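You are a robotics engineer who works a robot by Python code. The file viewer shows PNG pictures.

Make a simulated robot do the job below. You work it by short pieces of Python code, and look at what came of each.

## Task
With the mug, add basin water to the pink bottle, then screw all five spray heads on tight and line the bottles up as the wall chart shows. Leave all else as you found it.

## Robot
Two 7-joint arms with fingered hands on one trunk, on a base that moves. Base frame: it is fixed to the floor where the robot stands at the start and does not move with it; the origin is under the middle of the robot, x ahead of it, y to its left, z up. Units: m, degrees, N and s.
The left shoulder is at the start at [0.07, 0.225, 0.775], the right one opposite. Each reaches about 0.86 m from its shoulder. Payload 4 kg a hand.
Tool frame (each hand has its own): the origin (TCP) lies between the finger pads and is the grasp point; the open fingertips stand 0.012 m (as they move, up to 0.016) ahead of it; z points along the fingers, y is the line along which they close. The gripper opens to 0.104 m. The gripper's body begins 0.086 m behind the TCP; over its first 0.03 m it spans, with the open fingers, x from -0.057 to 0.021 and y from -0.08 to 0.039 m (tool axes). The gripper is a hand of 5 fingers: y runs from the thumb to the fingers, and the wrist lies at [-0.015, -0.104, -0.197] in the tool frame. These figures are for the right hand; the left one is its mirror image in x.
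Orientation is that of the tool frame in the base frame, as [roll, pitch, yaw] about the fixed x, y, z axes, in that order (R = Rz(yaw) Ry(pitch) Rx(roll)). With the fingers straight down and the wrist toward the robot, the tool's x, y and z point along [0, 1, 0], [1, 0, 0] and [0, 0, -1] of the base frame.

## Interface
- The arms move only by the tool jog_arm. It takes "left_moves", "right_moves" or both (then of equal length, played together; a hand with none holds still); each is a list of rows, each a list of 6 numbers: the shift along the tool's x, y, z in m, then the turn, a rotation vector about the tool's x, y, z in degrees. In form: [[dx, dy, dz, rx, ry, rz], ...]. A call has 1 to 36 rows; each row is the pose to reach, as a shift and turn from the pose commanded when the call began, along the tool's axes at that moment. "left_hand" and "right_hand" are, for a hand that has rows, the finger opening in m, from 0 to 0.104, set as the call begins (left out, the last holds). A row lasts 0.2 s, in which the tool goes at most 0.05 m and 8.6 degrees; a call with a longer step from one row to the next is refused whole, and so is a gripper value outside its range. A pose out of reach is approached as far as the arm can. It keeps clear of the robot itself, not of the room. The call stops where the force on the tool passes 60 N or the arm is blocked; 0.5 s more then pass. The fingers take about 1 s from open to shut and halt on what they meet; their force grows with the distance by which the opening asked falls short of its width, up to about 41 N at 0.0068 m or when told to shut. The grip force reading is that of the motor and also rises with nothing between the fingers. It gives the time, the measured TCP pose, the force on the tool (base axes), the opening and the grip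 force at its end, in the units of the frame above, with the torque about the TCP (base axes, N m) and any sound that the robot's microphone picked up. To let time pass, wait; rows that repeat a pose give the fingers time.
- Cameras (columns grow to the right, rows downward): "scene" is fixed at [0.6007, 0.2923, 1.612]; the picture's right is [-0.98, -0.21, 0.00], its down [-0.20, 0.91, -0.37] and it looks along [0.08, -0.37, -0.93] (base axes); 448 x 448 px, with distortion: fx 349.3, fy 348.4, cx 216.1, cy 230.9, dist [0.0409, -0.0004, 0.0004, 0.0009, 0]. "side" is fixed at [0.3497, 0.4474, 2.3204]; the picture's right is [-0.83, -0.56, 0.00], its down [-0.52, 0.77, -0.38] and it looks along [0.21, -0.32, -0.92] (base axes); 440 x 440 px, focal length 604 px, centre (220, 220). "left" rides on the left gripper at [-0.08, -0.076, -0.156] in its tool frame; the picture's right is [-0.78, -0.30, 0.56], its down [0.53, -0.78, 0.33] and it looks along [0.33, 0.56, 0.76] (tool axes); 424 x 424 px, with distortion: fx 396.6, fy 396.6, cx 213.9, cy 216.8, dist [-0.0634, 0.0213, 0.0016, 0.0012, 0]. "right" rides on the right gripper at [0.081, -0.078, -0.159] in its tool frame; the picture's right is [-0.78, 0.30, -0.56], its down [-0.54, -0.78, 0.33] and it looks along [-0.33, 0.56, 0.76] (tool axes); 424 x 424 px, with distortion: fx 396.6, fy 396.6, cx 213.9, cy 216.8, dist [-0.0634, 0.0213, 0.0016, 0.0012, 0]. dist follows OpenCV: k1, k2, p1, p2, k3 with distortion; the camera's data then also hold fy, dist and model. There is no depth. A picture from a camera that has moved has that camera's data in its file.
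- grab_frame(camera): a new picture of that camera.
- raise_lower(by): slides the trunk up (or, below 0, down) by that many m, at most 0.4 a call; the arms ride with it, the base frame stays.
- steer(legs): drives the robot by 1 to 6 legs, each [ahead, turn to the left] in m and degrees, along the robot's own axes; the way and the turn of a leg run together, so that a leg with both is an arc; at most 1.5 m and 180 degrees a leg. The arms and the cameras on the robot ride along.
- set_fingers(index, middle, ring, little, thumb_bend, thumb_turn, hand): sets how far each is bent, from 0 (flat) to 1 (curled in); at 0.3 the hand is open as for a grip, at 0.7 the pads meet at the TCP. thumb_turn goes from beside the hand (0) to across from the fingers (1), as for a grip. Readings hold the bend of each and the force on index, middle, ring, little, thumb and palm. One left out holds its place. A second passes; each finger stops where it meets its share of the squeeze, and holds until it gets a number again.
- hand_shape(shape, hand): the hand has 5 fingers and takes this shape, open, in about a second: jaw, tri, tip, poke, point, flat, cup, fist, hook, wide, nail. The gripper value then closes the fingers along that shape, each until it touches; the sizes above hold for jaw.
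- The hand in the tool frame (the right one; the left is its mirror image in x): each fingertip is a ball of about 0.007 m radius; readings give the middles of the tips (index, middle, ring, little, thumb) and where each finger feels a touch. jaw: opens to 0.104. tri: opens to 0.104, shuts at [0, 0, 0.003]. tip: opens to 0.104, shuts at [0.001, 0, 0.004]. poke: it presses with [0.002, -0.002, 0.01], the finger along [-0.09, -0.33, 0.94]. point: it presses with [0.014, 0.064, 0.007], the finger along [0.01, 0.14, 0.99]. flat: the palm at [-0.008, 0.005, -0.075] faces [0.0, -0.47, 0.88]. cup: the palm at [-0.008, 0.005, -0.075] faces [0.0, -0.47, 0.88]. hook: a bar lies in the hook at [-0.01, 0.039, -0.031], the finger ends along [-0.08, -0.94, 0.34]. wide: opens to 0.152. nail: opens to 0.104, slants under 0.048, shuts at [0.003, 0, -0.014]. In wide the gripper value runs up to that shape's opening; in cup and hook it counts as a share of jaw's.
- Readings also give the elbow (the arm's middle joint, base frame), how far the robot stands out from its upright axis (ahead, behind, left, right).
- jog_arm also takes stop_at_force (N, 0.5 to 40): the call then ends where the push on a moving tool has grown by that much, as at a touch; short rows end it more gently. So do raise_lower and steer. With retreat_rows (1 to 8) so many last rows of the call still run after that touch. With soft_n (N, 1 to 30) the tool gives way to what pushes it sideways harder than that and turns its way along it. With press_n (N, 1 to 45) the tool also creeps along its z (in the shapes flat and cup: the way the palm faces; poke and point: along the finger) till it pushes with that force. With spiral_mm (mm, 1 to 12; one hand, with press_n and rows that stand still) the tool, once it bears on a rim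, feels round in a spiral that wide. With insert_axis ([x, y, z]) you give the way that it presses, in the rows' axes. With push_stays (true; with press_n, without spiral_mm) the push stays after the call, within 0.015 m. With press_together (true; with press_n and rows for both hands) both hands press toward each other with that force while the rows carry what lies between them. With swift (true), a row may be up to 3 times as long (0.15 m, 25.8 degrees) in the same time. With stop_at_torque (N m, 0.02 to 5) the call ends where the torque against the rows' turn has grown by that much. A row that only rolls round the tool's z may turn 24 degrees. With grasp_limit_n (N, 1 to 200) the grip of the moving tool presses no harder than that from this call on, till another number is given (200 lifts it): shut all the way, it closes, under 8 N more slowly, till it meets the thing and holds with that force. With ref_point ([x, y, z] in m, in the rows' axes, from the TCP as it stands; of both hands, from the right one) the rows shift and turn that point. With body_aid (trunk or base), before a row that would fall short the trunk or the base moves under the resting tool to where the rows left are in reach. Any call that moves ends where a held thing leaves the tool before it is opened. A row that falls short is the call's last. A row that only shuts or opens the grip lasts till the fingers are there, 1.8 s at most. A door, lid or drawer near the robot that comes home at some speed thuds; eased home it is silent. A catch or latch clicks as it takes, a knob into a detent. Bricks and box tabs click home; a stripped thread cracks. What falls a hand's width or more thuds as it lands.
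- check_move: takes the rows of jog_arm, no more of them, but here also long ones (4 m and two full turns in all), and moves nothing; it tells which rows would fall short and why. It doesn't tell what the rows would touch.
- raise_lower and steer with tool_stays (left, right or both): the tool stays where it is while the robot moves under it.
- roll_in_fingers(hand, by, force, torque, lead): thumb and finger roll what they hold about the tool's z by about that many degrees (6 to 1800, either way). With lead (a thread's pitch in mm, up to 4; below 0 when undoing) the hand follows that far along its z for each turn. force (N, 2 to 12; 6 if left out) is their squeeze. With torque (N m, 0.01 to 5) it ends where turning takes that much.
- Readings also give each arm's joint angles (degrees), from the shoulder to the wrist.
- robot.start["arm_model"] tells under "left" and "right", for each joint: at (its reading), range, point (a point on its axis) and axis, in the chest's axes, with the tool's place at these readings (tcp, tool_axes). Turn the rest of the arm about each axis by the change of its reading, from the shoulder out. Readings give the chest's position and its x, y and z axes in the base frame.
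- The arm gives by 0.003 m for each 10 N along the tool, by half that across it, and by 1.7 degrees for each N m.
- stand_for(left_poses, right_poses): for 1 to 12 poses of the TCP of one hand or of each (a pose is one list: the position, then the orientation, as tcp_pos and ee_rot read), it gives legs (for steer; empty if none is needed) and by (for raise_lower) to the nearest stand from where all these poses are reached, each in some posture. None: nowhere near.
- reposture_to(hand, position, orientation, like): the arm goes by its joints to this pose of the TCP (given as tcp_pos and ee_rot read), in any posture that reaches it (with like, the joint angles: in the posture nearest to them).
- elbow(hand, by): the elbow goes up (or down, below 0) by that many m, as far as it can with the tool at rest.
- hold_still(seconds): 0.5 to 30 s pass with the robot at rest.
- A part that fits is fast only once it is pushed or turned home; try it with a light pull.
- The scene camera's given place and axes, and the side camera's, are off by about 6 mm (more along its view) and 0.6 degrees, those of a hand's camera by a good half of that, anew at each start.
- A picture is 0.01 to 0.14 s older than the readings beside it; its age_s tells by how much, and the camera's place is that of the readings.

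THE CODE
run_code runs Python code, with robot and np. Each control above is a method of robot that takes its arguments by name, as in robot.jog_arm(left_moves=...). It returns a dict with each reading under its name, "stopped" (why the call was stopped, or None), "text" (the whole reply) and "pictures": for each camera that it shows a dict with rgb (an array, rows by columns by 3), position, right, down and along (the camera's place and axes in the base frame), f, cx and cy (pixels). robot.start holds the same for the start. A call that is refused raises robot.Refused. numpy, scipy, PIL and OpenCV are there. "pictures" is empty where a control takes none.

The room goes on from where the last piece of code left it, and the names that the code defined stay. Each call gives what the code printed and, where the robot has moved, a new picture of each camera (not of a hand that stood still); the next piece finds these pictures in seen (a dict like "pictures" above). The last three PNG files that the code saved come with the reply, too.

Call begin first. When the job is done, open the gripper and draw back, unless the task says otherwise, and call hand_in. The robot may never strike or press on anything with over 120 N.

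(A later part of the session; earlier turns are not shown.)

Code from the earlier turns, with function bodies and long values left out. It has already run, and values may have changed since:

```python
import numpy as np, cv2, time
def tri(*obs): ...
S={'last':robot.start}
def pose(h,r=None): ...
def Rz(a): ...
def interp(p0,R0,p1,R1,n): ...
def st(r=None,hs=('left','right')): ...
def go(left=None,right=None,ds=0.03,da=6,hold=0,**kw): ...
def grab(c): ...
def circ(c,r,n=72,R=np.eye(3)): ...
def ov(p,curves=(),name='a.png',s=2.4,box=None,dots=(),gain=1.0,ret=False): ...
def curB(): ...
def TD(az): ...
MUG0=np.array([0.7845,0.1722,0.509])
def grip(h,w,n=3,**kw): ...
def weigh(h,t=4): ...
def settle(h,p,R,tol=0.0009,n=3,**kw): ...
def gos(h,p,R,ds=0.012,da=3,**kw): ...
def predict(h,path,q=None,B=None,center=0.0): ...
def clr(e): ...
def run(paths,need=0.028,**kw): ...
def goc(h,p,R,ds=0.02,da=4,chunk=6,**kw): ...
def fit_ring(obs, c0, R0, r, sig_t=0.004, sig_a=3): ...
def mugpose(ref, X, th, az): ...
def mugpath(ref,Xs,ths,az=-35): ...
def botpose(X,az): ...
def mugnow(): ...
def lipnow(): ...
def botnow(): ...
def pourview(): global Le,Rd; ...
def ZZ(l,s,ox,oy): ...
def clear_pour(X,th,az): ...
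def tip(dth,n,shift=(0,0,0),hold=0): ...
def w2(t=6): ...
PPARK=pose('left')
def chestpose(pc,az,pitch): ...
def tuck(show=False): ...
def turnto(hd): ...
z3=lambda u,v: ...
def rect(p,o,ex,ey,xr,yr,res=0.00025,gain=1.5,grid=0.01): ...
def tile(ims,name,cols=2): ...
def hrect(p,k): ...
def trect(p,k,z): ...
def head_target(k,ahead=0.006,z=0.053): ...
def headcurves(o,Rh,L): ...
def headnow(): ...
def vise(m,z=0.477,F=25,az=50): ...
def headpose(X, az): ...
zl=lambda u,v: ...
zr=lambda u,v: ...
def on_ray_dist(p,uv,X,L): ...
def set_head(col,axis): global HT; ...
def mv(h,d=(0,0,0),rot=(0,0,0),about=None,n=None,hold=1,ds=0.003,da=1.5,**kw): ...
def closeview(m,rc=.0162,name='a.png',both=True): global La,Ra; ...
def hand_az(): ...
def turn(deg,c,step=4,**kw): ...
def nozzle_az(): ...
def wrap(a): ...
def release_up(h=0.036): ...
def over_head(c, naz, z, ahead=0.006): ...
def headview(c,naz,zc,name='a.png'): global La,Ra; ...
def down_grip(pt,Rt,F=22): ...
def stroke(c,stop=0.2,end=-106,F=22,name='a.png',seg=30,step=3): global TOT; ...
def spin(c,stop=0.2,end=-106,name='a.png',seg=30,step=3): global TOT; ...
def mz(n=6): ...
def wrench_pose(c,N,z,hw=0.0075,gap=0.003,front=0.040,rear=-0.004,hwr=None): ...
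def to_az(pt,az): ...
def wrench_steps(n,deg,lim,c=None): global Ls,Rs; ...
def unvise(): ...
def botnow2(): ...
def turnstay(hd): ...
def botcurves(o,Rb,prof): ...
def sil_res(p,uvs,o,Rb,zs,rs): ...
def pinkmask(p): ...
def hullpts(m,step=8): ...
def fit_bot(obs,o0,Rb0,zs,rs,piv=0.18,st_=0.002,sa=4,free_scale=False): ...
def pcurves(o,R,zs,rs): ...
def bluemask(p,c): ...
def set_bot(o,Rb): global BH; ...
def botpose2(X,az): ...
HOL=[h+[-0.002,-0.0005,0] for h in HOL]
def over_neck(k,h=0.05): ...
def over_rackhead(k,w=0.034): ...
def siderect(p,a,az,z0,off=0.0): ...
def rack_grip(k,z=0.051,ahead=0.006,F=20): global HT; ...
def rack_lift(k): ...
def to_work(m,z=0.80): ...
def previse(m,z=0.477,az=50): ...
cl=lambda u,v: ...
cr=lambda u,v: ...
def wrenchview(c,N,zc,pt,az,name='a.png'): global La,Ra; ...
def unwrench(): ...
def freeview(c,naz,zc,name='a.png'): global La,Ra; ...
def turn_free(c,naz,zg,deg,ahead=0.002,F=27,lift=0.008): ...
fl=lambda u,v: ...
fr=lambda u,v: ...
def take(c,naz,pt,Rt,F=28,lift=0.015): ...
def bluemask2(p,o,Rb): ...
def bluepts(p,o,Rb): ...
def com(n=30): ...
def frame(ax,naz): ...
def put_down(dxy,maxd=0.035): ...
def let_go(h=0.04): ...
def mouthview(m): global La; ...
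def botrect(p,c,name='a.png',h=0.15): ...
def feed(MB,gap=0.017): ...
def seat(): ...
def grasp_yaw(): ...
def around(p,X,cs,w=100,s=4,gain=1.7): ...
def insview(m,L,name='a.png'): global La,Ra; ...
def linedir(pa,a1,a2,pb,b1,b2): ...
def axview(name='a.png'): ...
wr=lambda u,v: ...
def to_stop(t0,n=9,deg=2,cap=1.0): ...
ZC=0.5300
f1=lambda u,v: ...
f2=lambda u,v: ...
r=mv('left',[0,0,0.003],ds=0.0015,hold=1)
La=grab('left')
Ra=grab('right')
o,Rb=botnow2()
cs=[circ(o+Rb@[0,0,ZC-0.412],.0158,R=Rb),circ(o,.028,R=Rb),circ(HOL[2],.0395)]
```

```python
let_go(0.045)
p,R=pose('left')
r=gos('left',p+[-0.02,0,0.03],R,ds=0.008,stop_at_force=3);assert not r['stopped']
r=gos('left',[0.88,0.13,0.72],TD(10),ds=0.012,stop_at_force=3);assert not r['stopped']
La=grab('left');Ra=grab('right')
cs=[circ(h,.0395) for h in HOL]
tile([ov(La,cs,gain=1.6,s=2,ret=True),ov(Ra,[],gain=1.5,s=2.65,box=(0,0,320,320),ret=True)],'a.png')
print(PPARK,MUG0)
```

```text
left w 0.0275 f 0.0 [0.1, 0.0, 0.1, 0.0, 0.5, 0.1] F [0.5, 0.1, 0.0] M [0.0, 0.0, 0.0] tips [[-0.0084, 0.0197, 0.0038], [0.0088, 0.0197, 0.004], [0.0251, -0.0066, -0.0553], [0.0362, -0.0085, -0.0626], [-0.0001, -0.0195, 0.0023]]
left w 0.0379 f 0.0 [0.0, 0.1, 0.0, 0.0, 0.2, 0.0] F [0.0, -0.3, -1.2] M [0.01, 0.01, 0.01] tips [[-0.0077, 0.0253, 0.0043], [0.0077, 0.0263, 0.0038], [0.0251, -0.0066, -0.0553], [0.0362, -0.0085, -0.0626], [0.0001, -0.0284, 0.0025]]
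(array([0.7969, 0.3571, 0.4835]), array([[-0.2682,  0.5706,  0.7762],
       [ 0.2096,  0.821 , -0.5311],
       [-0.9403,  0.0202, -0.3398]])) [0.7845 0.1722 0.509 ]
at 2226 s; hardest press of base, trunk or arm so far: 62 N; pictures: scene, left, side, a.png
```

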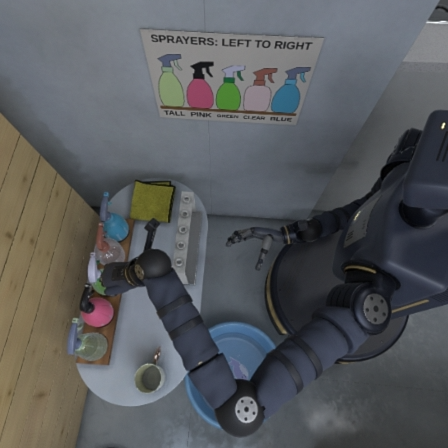

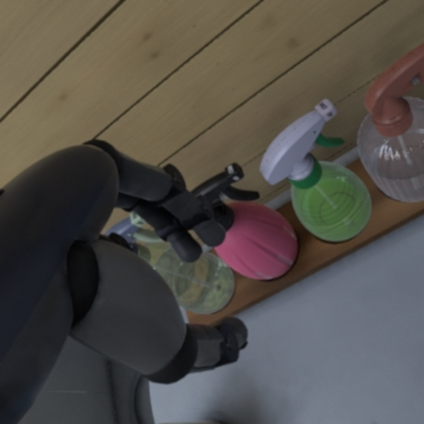

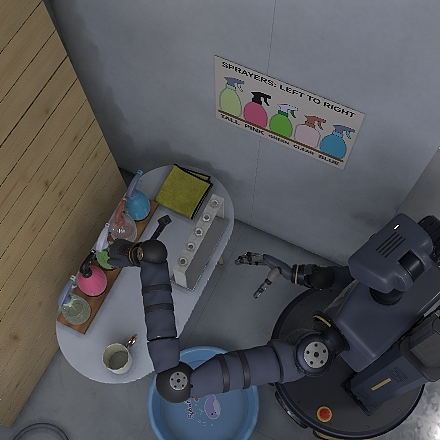

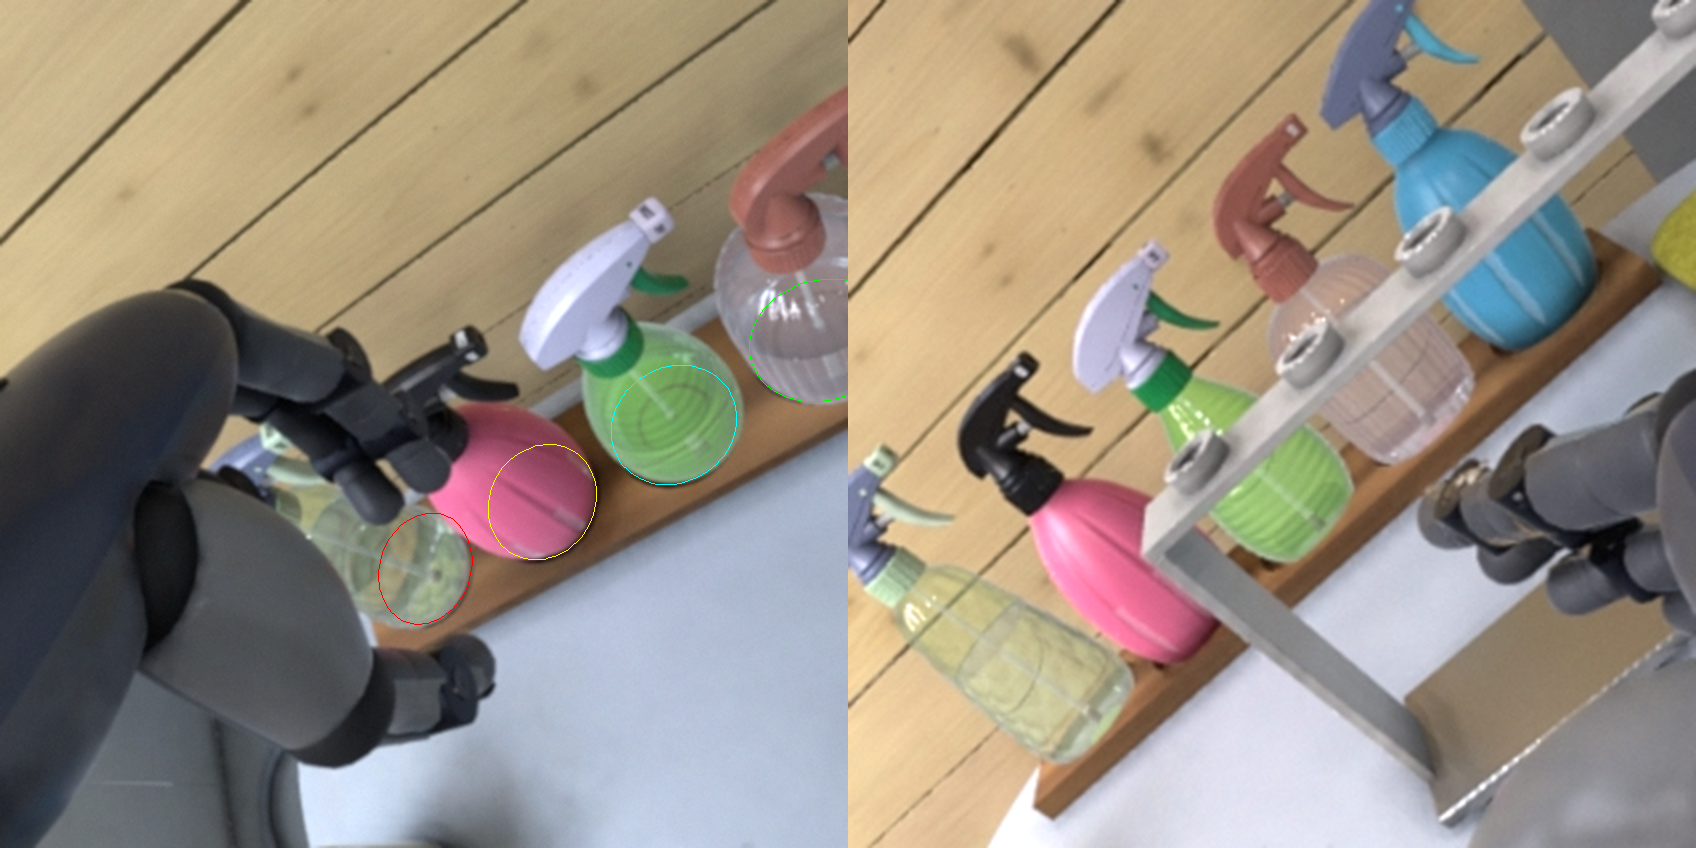

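```python
tuck()
r=gos('left',[0.80,0.22,0.72],TD(10),ds=0.015)
turnstay(15);st()
pm,Rm=PPARK
zh=Rz(-35)@[1,0,0]
p,R=pose('left')
P1=(np.array([0.75,0.30,0.66]),Rm);P2=(pm-0.07*zh+[0,0,0.01],Rm)
path=interp(p,R,*P1,20)+interp(*P1,*P2,8)+interp(*P2,pm,Rm,4)+interp(pm,Rm,pm+[-0.01,-0.185,0.01],Rm,8)
o=predict('left',path)
for x in o[::3]: print(x[0],x[1].round(3),round(clr(x[1]),3),np.degrees(x[2]).round())
La=grab('left');ov(La,[circ([0.794,0.357,0.509],0.040),circ(MUG0,0.040)],gain=1.5,s=2)
```

```text
right p [ 0.6171 -0.1374  0.5278] rot [175.9, -78.5, 45.1] F [0.4, -0.5, -0.2] M [-0.01, -0.02, 0.0] w 0.103 ff [0.1, 0.0, 0.0, 0.0, 0.1, 0.0] q [-23.6, -0.8, -38.5, 118.7, -53.8, -23.5, 120.7] elb [0.1061, -0.2891, 0.5214]
t 2226.9 base [0.2092, -0.1029, -15.2] chest [0.2095, -0.0993, 0.8261]
base [0.2111, -0.1028, 15.1] clr 0.124 0.133
left p [0.7999 0.2197 0.7199] rot [179.8, 0.0, 100.0] F [0.0, 0.6, -1.1] M [-0.01, -0.02, 0.01] w 0.0389 ff [0.1, 0.0, 0.0, 0.0, 0.0, 0.0] q [107.2, 36.2, -99.7, 87.4, 75.8, -65.8, 50.9] elb [0.4285, 0.3777, 0.9037]
right p [0.5809 0.0726 0.5292] rot [173.2, -78.7, 77.9] F [-0.4, -0.1, -0.4] M [-0.01, 0.02, 0.01] w 0.103 ff [0.0, 0.0, 0.0, 0.0, 0.1, 0.0] q [-23.6, -0.7, -38.7, 118.5, -55.5, -23.2, 122.3] elb [0.2167, -0.3115, 0.5202]
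t 2234.8 base [0.2111, -0.1028, 15.1] chest [0.2096, -0.0985, 0.8264]
True [0.42  0.389 0.9  ] 0.126 [106.  39. -99.  90.  74. -64.  55.]
True [0.39  0.414 0.881] 0.085 [103.  46. -98.  96.  70. -57.  66.]
True [0.359 0.434 0.86 ] 0.05 [100.  53. -97. 102.  63. -50.  78.]
True [0.33  0.448 0.839] 0.024 [ 94.  59. -95. 106.  53. -43.  92.]
True [0.304 0.456 0.817] 0.009 [ 87.  63. -92. 110.  40. -38. 110.]
True [0.281 0.46  0.793] 0.001 [ 77.  67. -86. 112.  24. -34. 130.]
True [0.264 0.459 0.769] -0.001 [ 64.  68. -78. 114.   5. -34. 152.]
True [0.251 0.456 0.747] -0.0 [ 53.  68. -74. 108. -12. -28. 167.]
True [0.236 0.442 0.699] 0.012 [ 33.  64. -57.  98. -25. -18. 172.]
True [0.227 0.408 0.637] 0.043 [ 18.  54. -37.  84. -37.  -5. 172.]
True [0.27  0.398 0.63 ] 0.061 [ 27.  49. -46.  79. -36.  -9. 170.]
True [0.286 0.391 0.626] 0.07 [ 30.  46. -53.  84. -32. -18. 168.]
True [0.296 0.379 0.615] 0.083 [ 31.  43. -57.  92. -30. -29. 164.]
True [0.311 0.356 0.597] 0.108 [ 30.  38. -60.  97. -30. -39. 159.]
at 2235 s; hardest press of base, trunk or arm so far: 62 N; pictures: scene, right, left, side, a.png
```

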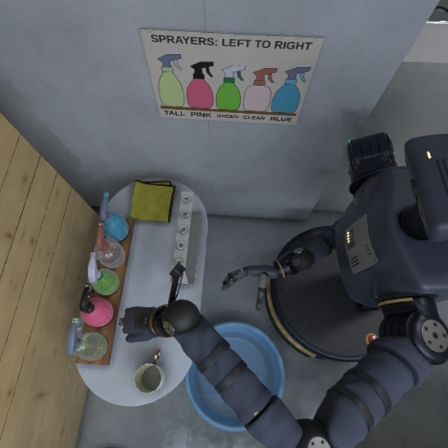

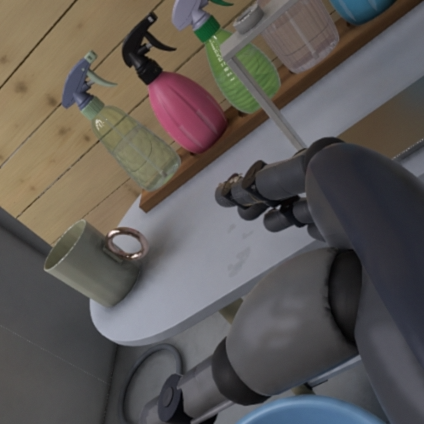

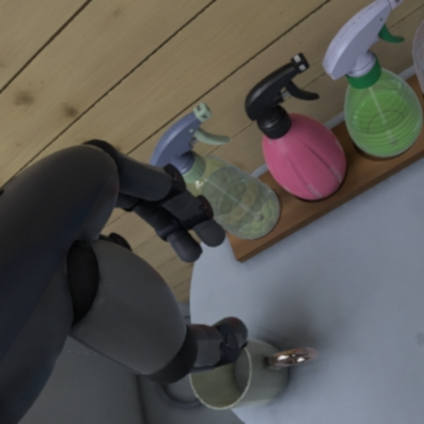

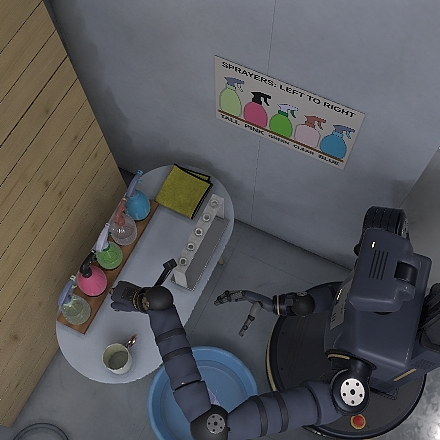

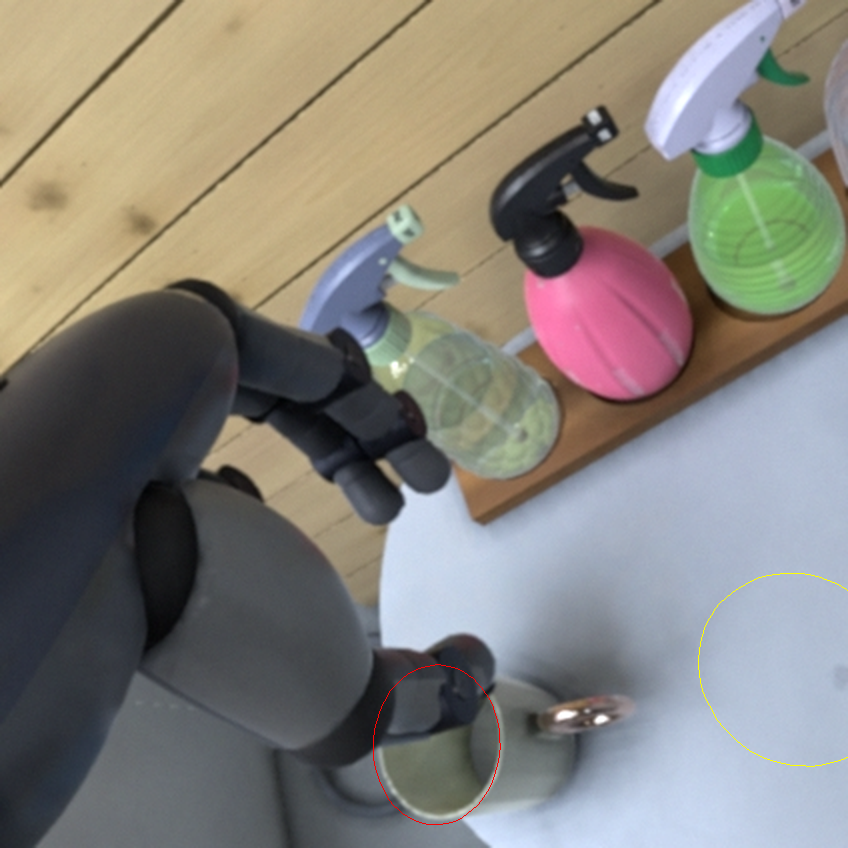

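```python
p,R=pose('left');res=[]
for x in (0.78,0.82,0.86):
  for y in (0.2,0.27,0.34):
    for z in (0.60,0.66,0.72):
      for Rmid in (Rm,):
        P1=(np.array([x,y,z]),Rmid);P1b=(np.r_[P2[0][:2],0.60],Rm)
        path=interp(p,R,*P1,14)+interp(*P1,*P1b,5)+interp(*P1b,*P2,4)
        o=predict('left',path);res.append((min(clr(k[1]) for k in o),all(k[0] for k in o),x,y,z,np.degrees(o[-1][2]).round(),round(clr(o[-1][1]),3)))
res.sort(key=lambda a:-a[0])
for a in res[:8]: print(a)
print([j['range'] for j in robot.start['arm_model']['left']['joints']] if 'joints' in robot.start['arm_model']['left'] else robot.start['arm_model']['left'])
```

```text
(np.float64(0.0028638502448138717), True, 0.86, 0.34, 0.6, array([ 16.,  52., -33.,  84., -15.,  -4., 147.]), np.float64(0.049))
(np.float64(0.0013052417600465799), True, 0.86, 0.34, 0.66, array([ 16.,  53., -33.,  84., -20.,  -4., 153.]), np.float64(0.048))
(np.float64(0.0006221658034638797), True, 0.82, 0.34, 0.6, array([ 17.,  53., -34.,  84., -23.,  -4., 156.]), np.float64(0.047))
(np.float64(-0.0001263537701923917), True, 0.86, 0.34, 0.72, array([ 17.,  53., -34.,  84., -26.,  -4., 159.]), np.float64(0.046))
(np.float64(-0.0006582781897734938), True, 0.82, 0.34, 0.66, array([ 17.,  53., -35.,  84., -28.,  -4., 161.]), np.float64(0.046))
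(np.float64(-0.001142565582045861), True, 0.86, 0.27, 0.6, array([ 17.,  53., -35.,  84., -30.,  -5., 164.]), np.float64(0.045))
(np.float64(-0.0015596147411228584), True, 0.78, 0.34, 0.6, array([ 17.,  53., -35.,  84., -32.,  -5., 166.]), np.float64(0.045))
(np.float64(-0.001992996468374905), True, 0.82, 0.34, 0.72, array([ 18.,  53., -36.,  84., -33.,  -5., 167.]), np.float64(0.044))
{'at': [20.91, 38.0, 4.26, 138.73, 42.16, -114.57, 27.8], 'range': [[-66.0, 170.0], [-23.0, 147.0], [-147.0, 147.0], [2.0, 144.0], [-164.0, 164.0], [-115.0, 115.0], [-172.0, 172.0]], 'point': [[0.0699, 0.1549, 0.0001], [0.0699, 0.2249, 0.0001], [0.0977, 0.2859, -0.0728], [0.1811, 0.4293, -0.2348], [0.2374, 0.3962, -0.1576], [0.3201, 0.3068, 0.0145], [0.3532, 0.3068, -0.0294]], 'axis': [[0.0, -1.0, -0.0001], [0.9341, 0.0, 0.3571], [-0.2814, -0.6157, 0.736], [0.2886, -0.7858, -0.547], [-0.3921, 0.4242, -0.8163], [-0.3724, -0.8846, -0.2808], [-0.6019, -0.0001, 0.7986]], 'slides': [False, False, False, False, False, False, False], 'tcp': [0.4246, 0.2918, -0.1827], 'tool_axes': [[0.0, 1.0, 0.0001], [1.0, 0.0, 0.0001], [0.0001, 0.0001, -1.0]]}
at 2235 s; hardest press of base, trunk or arm so far: 62 N; pictures: none, as the robot has not moved
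```

```python
B=curB();print(B)
q0=np.radians(S['last']['left_joint angles'])
for hd in (5,0,-5,-10,-15):
    q=q0
    for t in np.linspace(0,1,6)[1:]:
        ok,el,q=predict('left',[pose('left')],q=q,B=[B[0],B[1],B[2]+(hd-B[2])*t,B[3]])[0]
    Bn=[B[0],B[1],hd,B[3]]
    P1=(np.array([0.80,0.32,0.64]),Rm);P1b=(np.r_[P2[0][:2],0.60],Rm)
    path=interp(p,R,*P1,14)+interp(*P1,*P1b,5)+interp(*P1b,*P2,4)+interp(*P2,pm,Rm,4)+interp(pm,Rm,pm+[-0.01,-0.185,0.01],Rm,8)+interp(pm+[-0.01,-0.185,0.01],Rm,pm+[-0.01,-0.185,0.01]-0.08*zh,Rm,4)
    o=predict('left',path,q=q,B=Bn)
    print(hd,all(k[0] for k in o),round(min(clr(k[1]) for k in o),3),[np.degrees(o[i][2]).round().astype(int).tolist() for i in (13,22,26,34,-1)],o[22][1].round(3),o[-1][1].round(3))
```

```text
[0.2096, -0.0985, 15.1, 0.8264]
5 True 0.002 [[54, 78, -74, 108, -10, -29, 172], [-9, 55, -7, 90, -33, -3, 165], [7, 52, -23, 85, -31, -9, 163], [10, 42, -37, 104, -31, -37, 153], [-5, 51, -28, 112, -37, -34, 162]] [0.226 0.399 0.635] [0.237 0.382 0.612]
0 True 0.008 [[12, 83, -32, 111, -11, -29, 172], [-21, 53, 6, 92, -33, -2, 164], [-5, 53, -10, 88, -32, -8, 163], [1, 43, -27, 108, -32, -37, 152], [-17, 50, -15, 115, -38, -33, 162]] [0.227 0.391 0.636] [0.234 0.376 0.614]
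-5 False 0.014 [[127, 99, -147, 114, -11, -27, 172], [123, 117, -147, 104, -26, -6, 172], [117, 99, -147, 105, -12, -19, 172], [1, 56, -35, 110, -38, -45, 172], [-27, 53, -9, 117, -44, -35, 172]] [0.215 0.426 0.735] [0.249 0.388 0.64 ]
-10 False 0.027 [[134, 116, -144, 115, 5, -25, 143], [148, 144, -146, 94, 95, -13, 25], [161, 147, -147, 91, 75, -24, 38], [149, 147, -147, 121, 47, -34, 75], [137, 147, -147, 123, 38, -23, 85]] [0.23  0.331 0.596] [0.181 0.327 0.617]
-15 False 0.042 [[137, 131, -136, 116, 27, -26, 112], [132, 137, -147, 94, 31, 5, 103], [152, 147, -147, 87, -56, 12, 172], [133, 147, -147, 113, -50, 4, 172], [131, 147, -147, 123, 16, -18, 109]] [0.239 0.369 0.66 ] [0.197 0.333 0.637]
at 2235 s; hardest press of base, trunk or arm so far: 62 N; pictures: none, as the robot has not moved
```

```python
MP=np.array([0.794,0.357,0.509]);AZM=-3
p,R=pose('left');T1=(MP+[0,0,0.075],TD(AZM));T2=(MP-[0,0,0.014],TD(AZM));T3=(MUG0+[0,0,0.005],TD(AZM))
o=predict('left',interp(p,R,*T1,8)+interp(*T1,*T2,4)+interp(*T2,*T3,6))
print(all(k[0] for k in o),[round(clr(k[1]),3) for k in o],np.degrees(o[11][2]).round())
assert all(k[0] for k in o) and min(clr(k[1]) for k in o)>0.05
grip('left',0.104,n=3,grasp_limit_n=200)
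r=gos('left',*T1,ds=0.012,stop_at_force=3);assert not r['stopped']
settle('left',*T1,n=1)
La=grab('left');Ra=grab('right');t=np.array(S['last']['left_fingertips']);print(t)
cs=[circ(MP,.038)]+[circ(T2[0]+T2[1]@t[i],.007) for i in (0,1,4)]
tile([ov(La,cs,gain=1.8,s=3,box=(140,160,404,424),ret=True),ov(Ra,cs,gain=1.6,s=4,box=(0,140,198,338),ret=True)],'a.png')
```

```text
True [np.float64(0.127), np.float64(0.115), np.float64(0.105), np.float64(0.097), np.float64(0.09), np.float64(0.084), np.float64(0.08), np.float64(0.077), np.float64(0.079), np.float64(0.083), np.float64(0.087), np.float64(0.091), np.float64(0.096), np.float64(0.102), np.float64(0.112), np.float64(0.123), np.float64(0.136), np.float64(0.152)] [  83.   45. -103.   70.   83.  -35.   13.]
left w 0.097 f 0.1 [0.0, 0.0, 0.0, 0.0, 0.1, 0.1] F [-0.2, -0.1, -0.4] M [0.01, 0.02, 0.0] tips [[-0.0095, 0.0583, 0.0032], [0.0077, 0.0592, 0.0038], [0.0251, -0.0066, -0.0553], [0.0362, -0.0085, -0.0626], [-0.0008, -0.0606, 0.0013]]
settled left [ 0.0003  0.0001 -0.0008] [-0.2  0.  -0.1]
[[-0.0095  0.0583  0.0032]
 [ 0.0077  0.0592  0.0038]
 [ 0.0251 -0.0066 -0.0553]
 [ 0.0362 -0.0085 -0.0626]
 [-0.0008 -0.0606  0.0013]]
at 2250 s; hardest press of base, trunk or arm so far: 62 N; pictures: scene, left, side, a.png
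```

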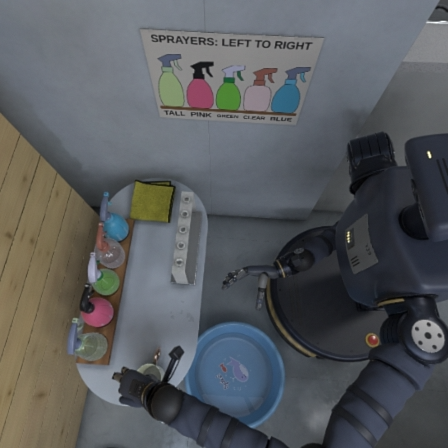

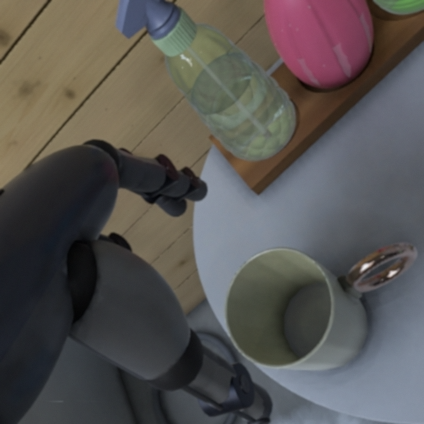

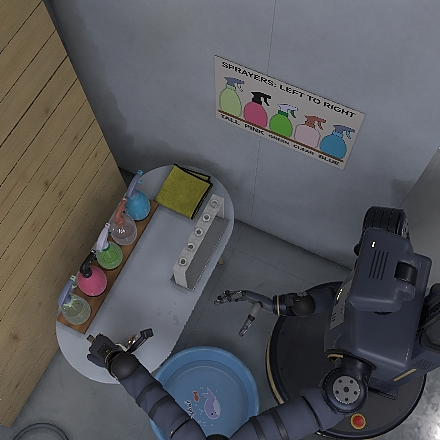

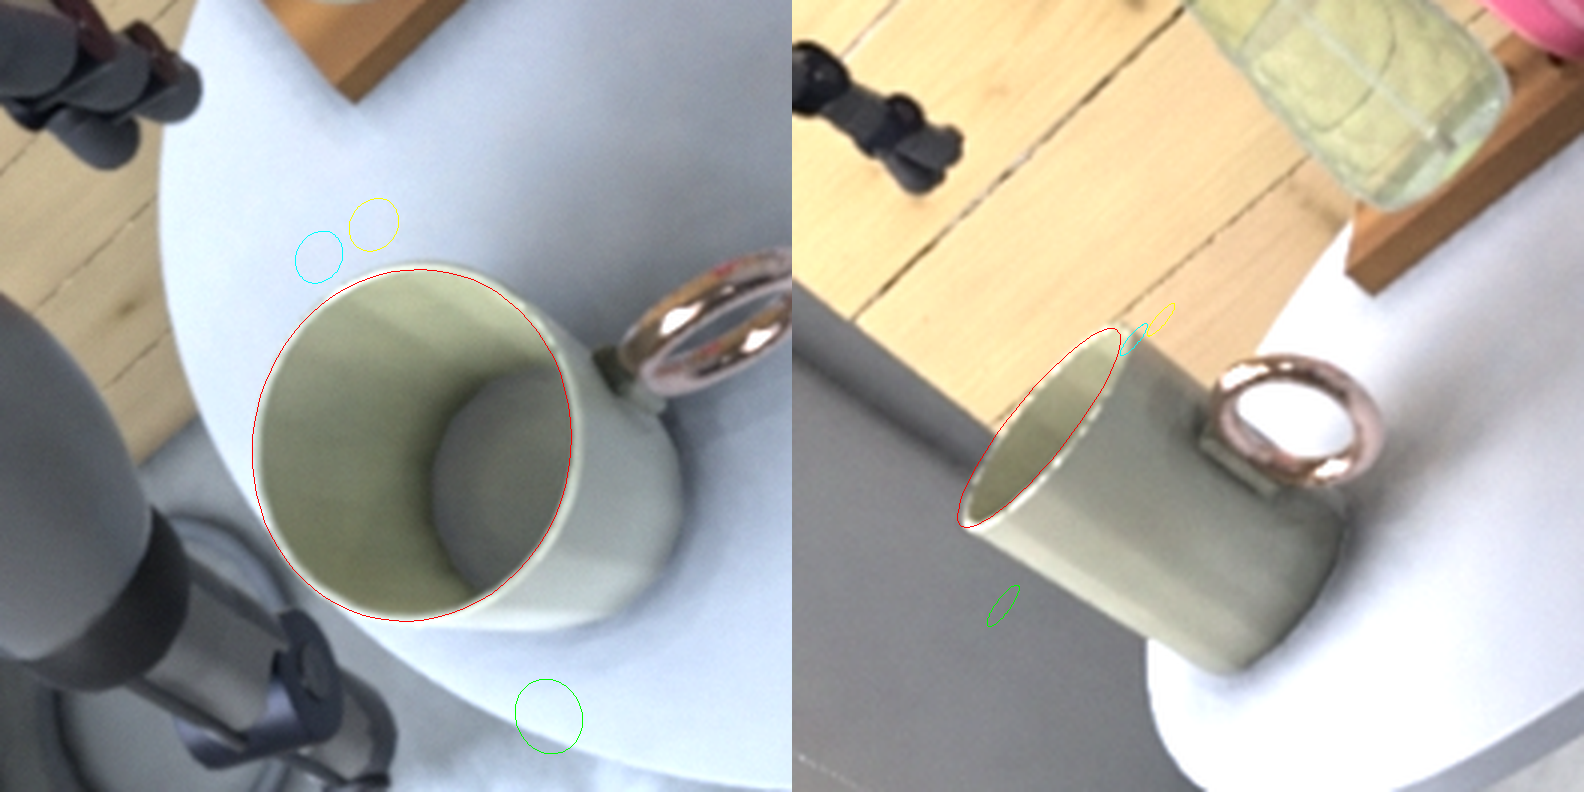

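```python
MP,e=tri((La,fl(418,441)),(Ra,ZZ([(1048-792,428)],4,0,140)[0]));print(MP,e)
MP[2]=0.509
T2=(MP-[0,0,0.014],TD(AZM))
r=go(left=(MP+[0,0,0.025],TD(AZM)),ds=0.008,stop_at_force=2);assert not r['stopped']
r=go(left=T2,ds=0.004,stop_at_force=2);assert not r['stopped']
grip('left',0.0,n=5,grasp_limit_n=20)
PG=pose('left');print(PG[0])
r=mv('left',[0,0,0.012],ds=0.002,hold=1);weigh('left',1)
La=grab('left');Ra=grab('right')
cs=[circ(MP+[0,0,.012],.039)]
tile([ov(La,cs,gain=1.8,s=3,box=(140,160,404,424),ret=True),ov(Ra,cs,gain=1.6,s=4,box=(0,140,198,338),ret=True)],'a.png')
```

```text
[0.7922 0.3541 0.507 ] [0.0004, 0.0004]
left w 0.0671 f 19.8 [10.2, 9.3, 0.1, 0.0, 19.9, 0.0] F [-0.4, -0.5, 0.0] M [0.0, 0.0, 0.01] tips [[-0.0097, 0.0405, 0.0043], [0.0081, 0.0428, 0.0042], [0.0249, -0.0061, -0.0633], [0.0361, -0.0091, -0.068], [-0.0001, -0.0421, 0.0035]]
[0.7935 0.353  0.4958]
left mean F [-0.06, -0.06, -0.76] M [0.05, -0.02, 0.01] ff [10.3, 9.2, 0.1, 0.0, 19.7, 0.0]
at 2261 s; hardest press of base, trunk or arm so far: 62 N; pictures: scene, left, side, a.png
```

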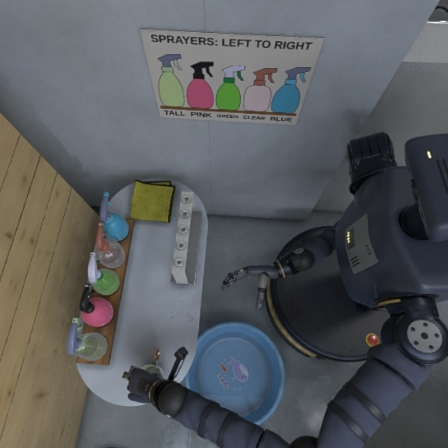

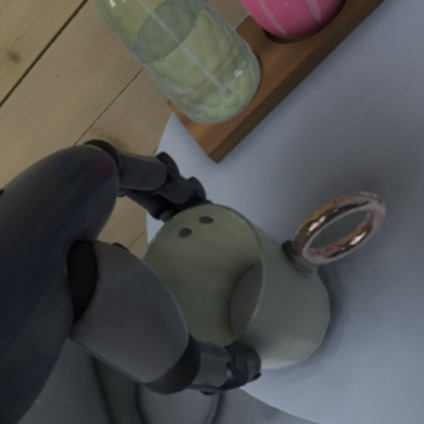

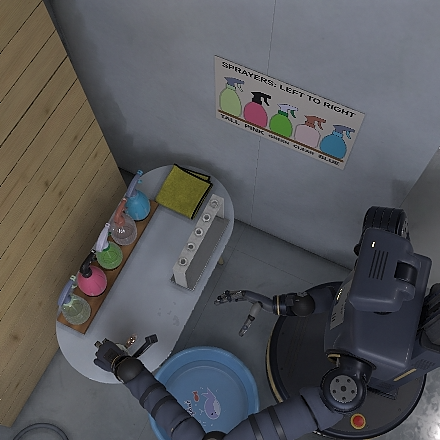

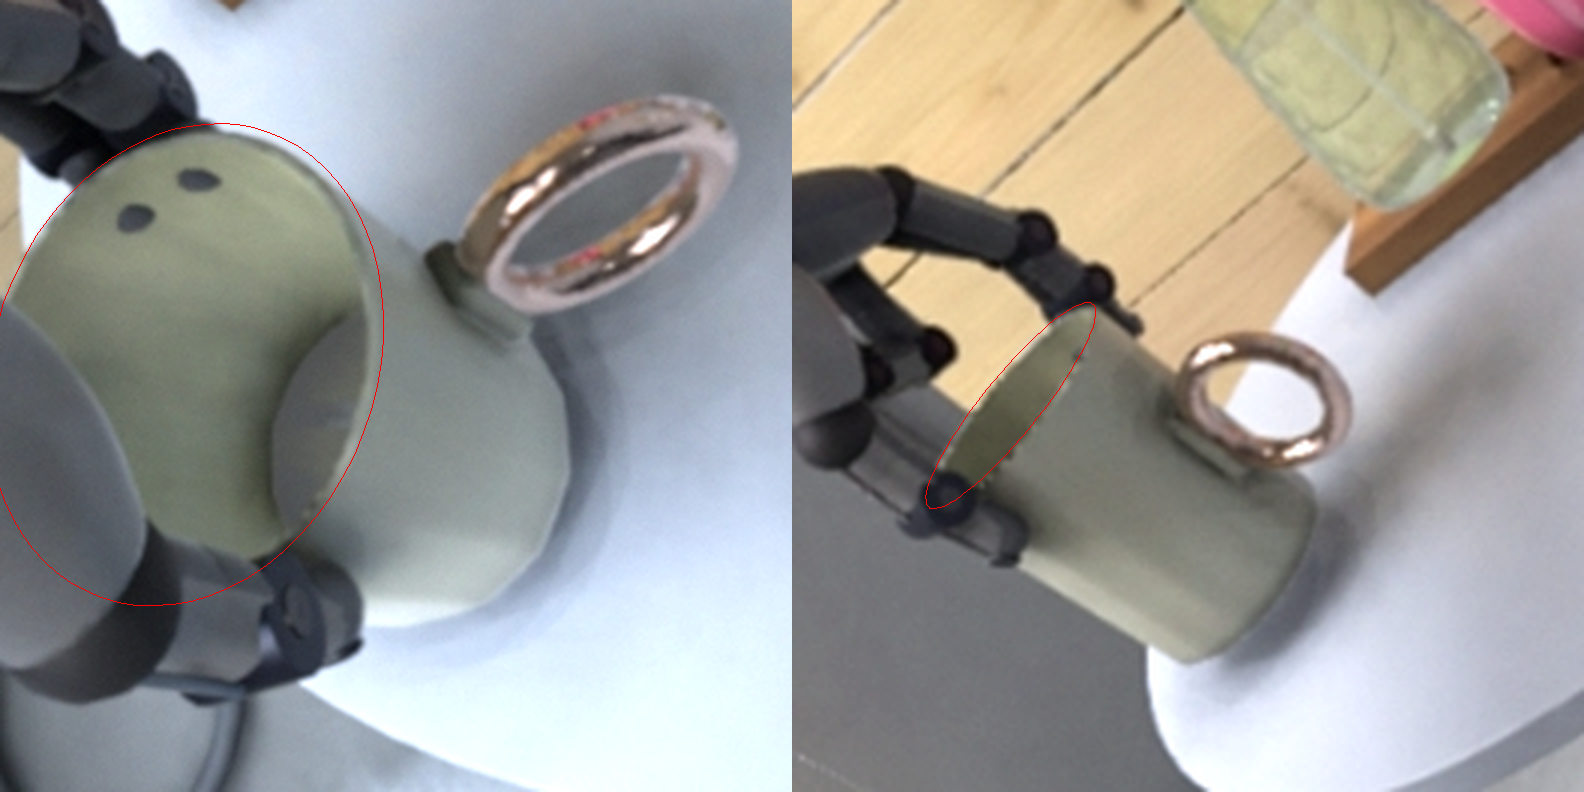

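```python
d=MUG0-MP;p,R=pose('left')
tgt=np.array([PG[0][0]+d[0],PG[0][1]+d[1],p[2]])
r=gos('left',tgt+[0,0.02,0.003],R,ds=0.01,stop_at_force=2.5);assert not r['stopped']
r=go(left=(tgt,R),ds=0.004,stop_at_force=1.5);assert not r['stopped']
r=mv('left',[0,0,-0.018],ds=0.0015,stop_at_force=2);weigh('left',0.8);print(pose('left')[0],PG[0])
La=grab('left');Ra=grab('right')
cs=[circ(MUG0,.039)]
tile([ov(La,cs,gain=1.8,s=2,ret=True),ov(Ra,cs,gain=1.6,s=2,ret=True)],'a.png')
```

```text
STOPPED: stopped in row 11 (left hand): the force on the tool changed by as much as was asked; the commanded pose now lies on the row's line, as far along as the tool got
left mean F [0.08, 0.0, 0.74] M [-0.01, 0.05, 0.0] ff [10.2, 9.4, 0.1, 0.0, 19.5, 0.0]
[0.7859 0.1723 0.4954] [0.7935 0.353  0.4958]
at 2274 s; hardest press of base, trunk or arm so far: 62 N; pictures: scene, left, side, a.png
```

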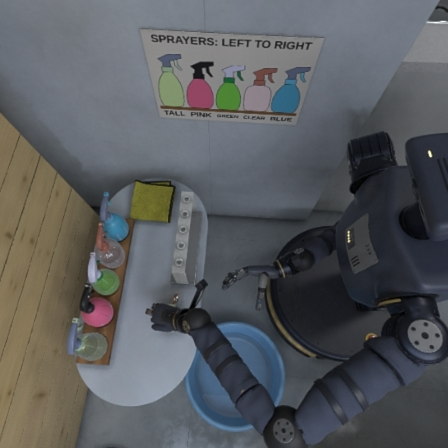

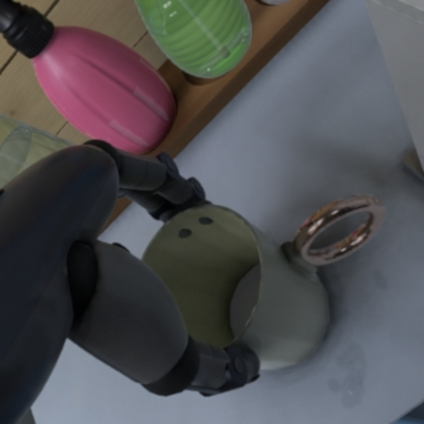

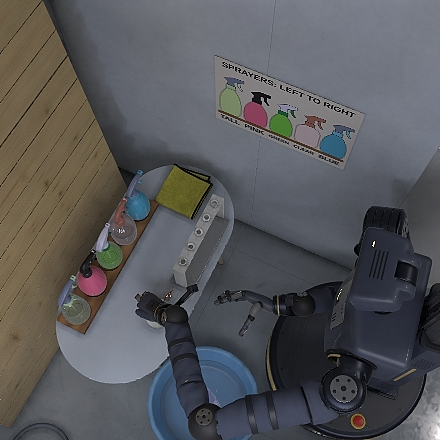

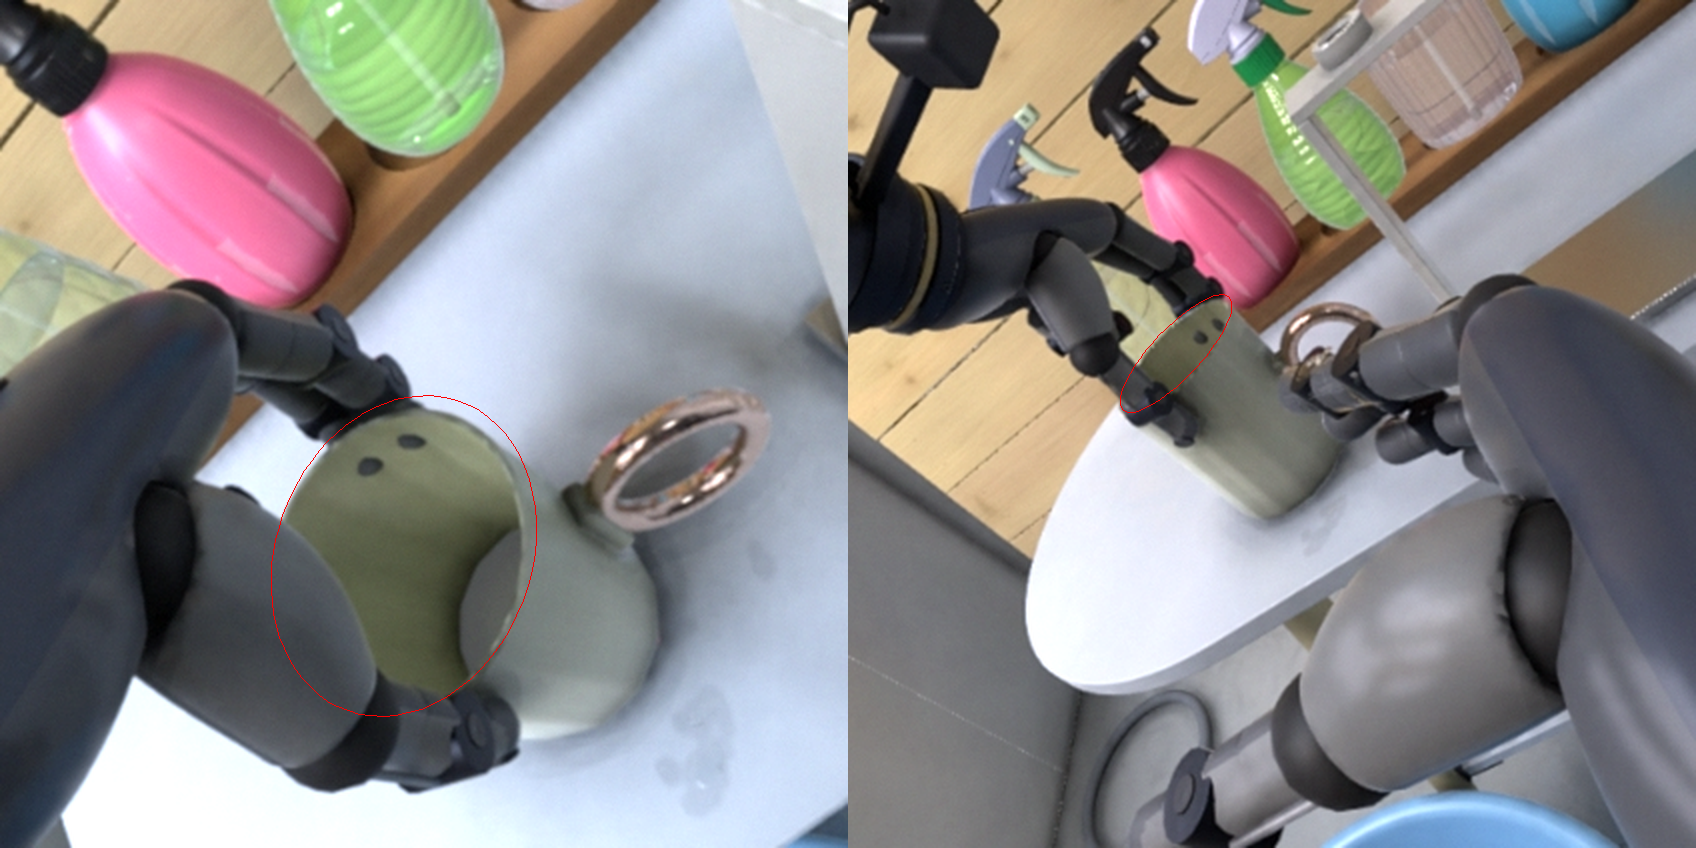

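```python
grip('left',0.082,n=3,grasp_limit_n=200);grip('left',0.104,n=3)
r=mv('left',[0,0,0.06],ds=0.006,stop_at_force=2.5);assert not r['stopped']
La=grab('left')
r=gos('left',[0.66,0.25,0.72],TD(5),ds=0.015,stop_at_force=3);assert not r['stopped']
st()
s0=robot.start['pictures']['side'];s1=grab('side');c0=robot.start['pictures']['scene'];c1=grab('scene')
tile([ov(s0,[],gain=1.4,s=3,box=(40,150,280,400),ret=True),ov(s1,[],gain=1.4,s=3,box=(40,150,280,400),ret=True)],'a.png')
tile([ov(c0,[],gain=1.4,s=3,box=(60,170,300,440),ret=True),ov(c1,[],gain=1.4,s=3,box=(60,170,300,440),ret=True)],'b.png')
rect(La,[0.75,0.17,0.412],[0,-1,0],[1,0,0],(-0.09,0.09),(-0.06,0.06),res=0.0002,gain=1.7).save('c.png')
```

```text
left w 0.0815 f 0.2 [0.0, 0.0, 0.0, 0.1, 0.0, 0.1] F [0.6, -0.1, -0.2] M [0.03, 0.0, -0.01] tips [[-0.0082, 0.0476, 0.0042], [0.0072, 0.0477, 0.0041], [0.0249, -0.0081, -0.0561], [0.0363, -0.0081, -0.0619], [-0.0002, -0.0492, 0.0028]]
left w 0.0989 f 0.1 [0.0, 0.0, 0.1, 0.1, 0.0, 0.0] F [0.0, -0.2, 0.1] M [-0.01, 0.02, 0.03] tips [[-0.0088, 0.0592, 0.0033], [0.0078, 0.0594, 0.0035], [0.0249, -0.0069, -0.055], [0.0363, -0.0081, -0.0619], [-0.0009, -0.059, 0.0025]]
Traceback (most recent call last):
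  File "code224", line 4, in <module>
    r=gos('left',[0.66,0.25,0.72],TD(5),ds=0.015,stop_at_force=3);assert not r['stopped']
  File "code27", line 8, in gos
    r=run({h:smooth(p0,R0,p,R,n)},**kw)
  File "code35", line 14, in run
    if min(c)<min(need,c0-0.004): raise Unsafe(f'{h} elbow {o[int(np.argmin(c))][1]} clr {min(c):.3f}')
                                  ^^^^^^^^^^^^^^^^^^^^^^^^^^^^^^^^^^^^^^^^^^^^^^^^^^^^^^^^^^^^^^^^^^^^^
Unsafe: left elbow [0.3138 0.4485 0.8804] clr 0.019
at 2280 s; hardest press of base, trunk or arm so far: 62 N; pictures: scene, left, side
```

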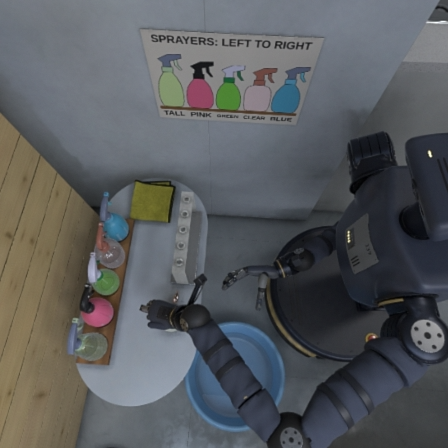

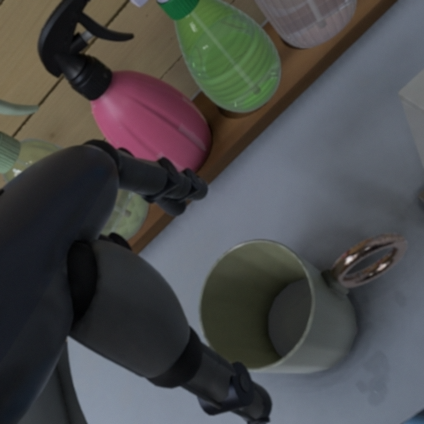

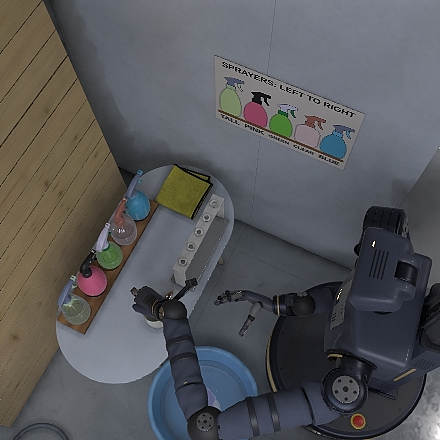

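```python
r=gos('left',[0.77,0.15,0.76],TD(5),ds=0.015,stop_at_force=3);assert not r['stopped']
turnstay(-8);st()
p,R=pose('left')
for X in ([0.66,0.15,0.80],[0.62,0.05,0.80],[0.60,0.0,0.80],[0.62,0.10,0.85],[0.58,0.05,0.85]):
    o=predict('left',interp(p,R,np.array(X),TD(-5),8));print(X,all(k[0] for k in o),round(min(clr(k[1]) for k in o),3),o[-1][1].round(3),np.degrees(o[-1][2]).round())
rect(La,[0.75,0.17,0.412],[0,-1,0],[1,0,0],(-0.09,0.09),(-0.06,0.06),res=0.0002,gain=1.7).save('c.png')
```

```text
base [0.2084, -0.0974, -7.4] clr 0.124 0.16
left p [0.7683 0.1501 0.7595] rot [179.9, 0.0, 95.4] F [0.6, -0.1, 0.4] M [-0.02, 0.02, -0.03] w 0.0989 ff [0.0, 0.0, 0.0, 0.0, 0.0, 0.1] q [114.2, 68.7, -94.6, 115.0, 73.6, -83.5, 59.4] elb [0.4775, 0.3927, 0.8824]
right p [ 0.6193 -0.0858  0.5284] rot [174.5, -78.7, 53.4] F [-0.2, -0.8, -0.3] M [-0.04, -0.01, 0.02] w 0.103 ff [0.0, 0.0, 0.0, 0.0, 0.0, 0.1] q [-24.3, -1.7, -37.8, 117.7, -56.0, -21.9, 122.1] elb [0.1284, -0.2925, 0.5224]
t 2292.8 base [0.2084, -0.0974, -7.4] chest [0.2094, -0.0989, 0.8289]
[0.66, 0.15, 0.8] True 0.099 [0.418 0.423 0.875] [123.  79. -88. 130.  87. -90.  53.]
[0.62, 0.05, 0.8] True 0.161 [0.486 0.375 0.929] [124.  62. -86. 137.  90. -94.  77.]
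[0.6, 0.0, 0.8] True 0.166 [0.521 0.332 0.96 ] [125.  51. -85. 138.  92. -95.  89.]
[0.62, 0.1, 0.85] True 0.143 [0.45  0.399 0.92 ] [130.  69. -82. 131.  97. -98.  65.]
[0.58, 0.05, 0.85] True 0.158 [0.475 0.371 0.955] [ 132.   60.  -80.  136.  102. -100.   79.]
at 2293 s; hardest press of base, trunk or arm so far: 62 N; pictures: scene, right, left, side, c.png
```

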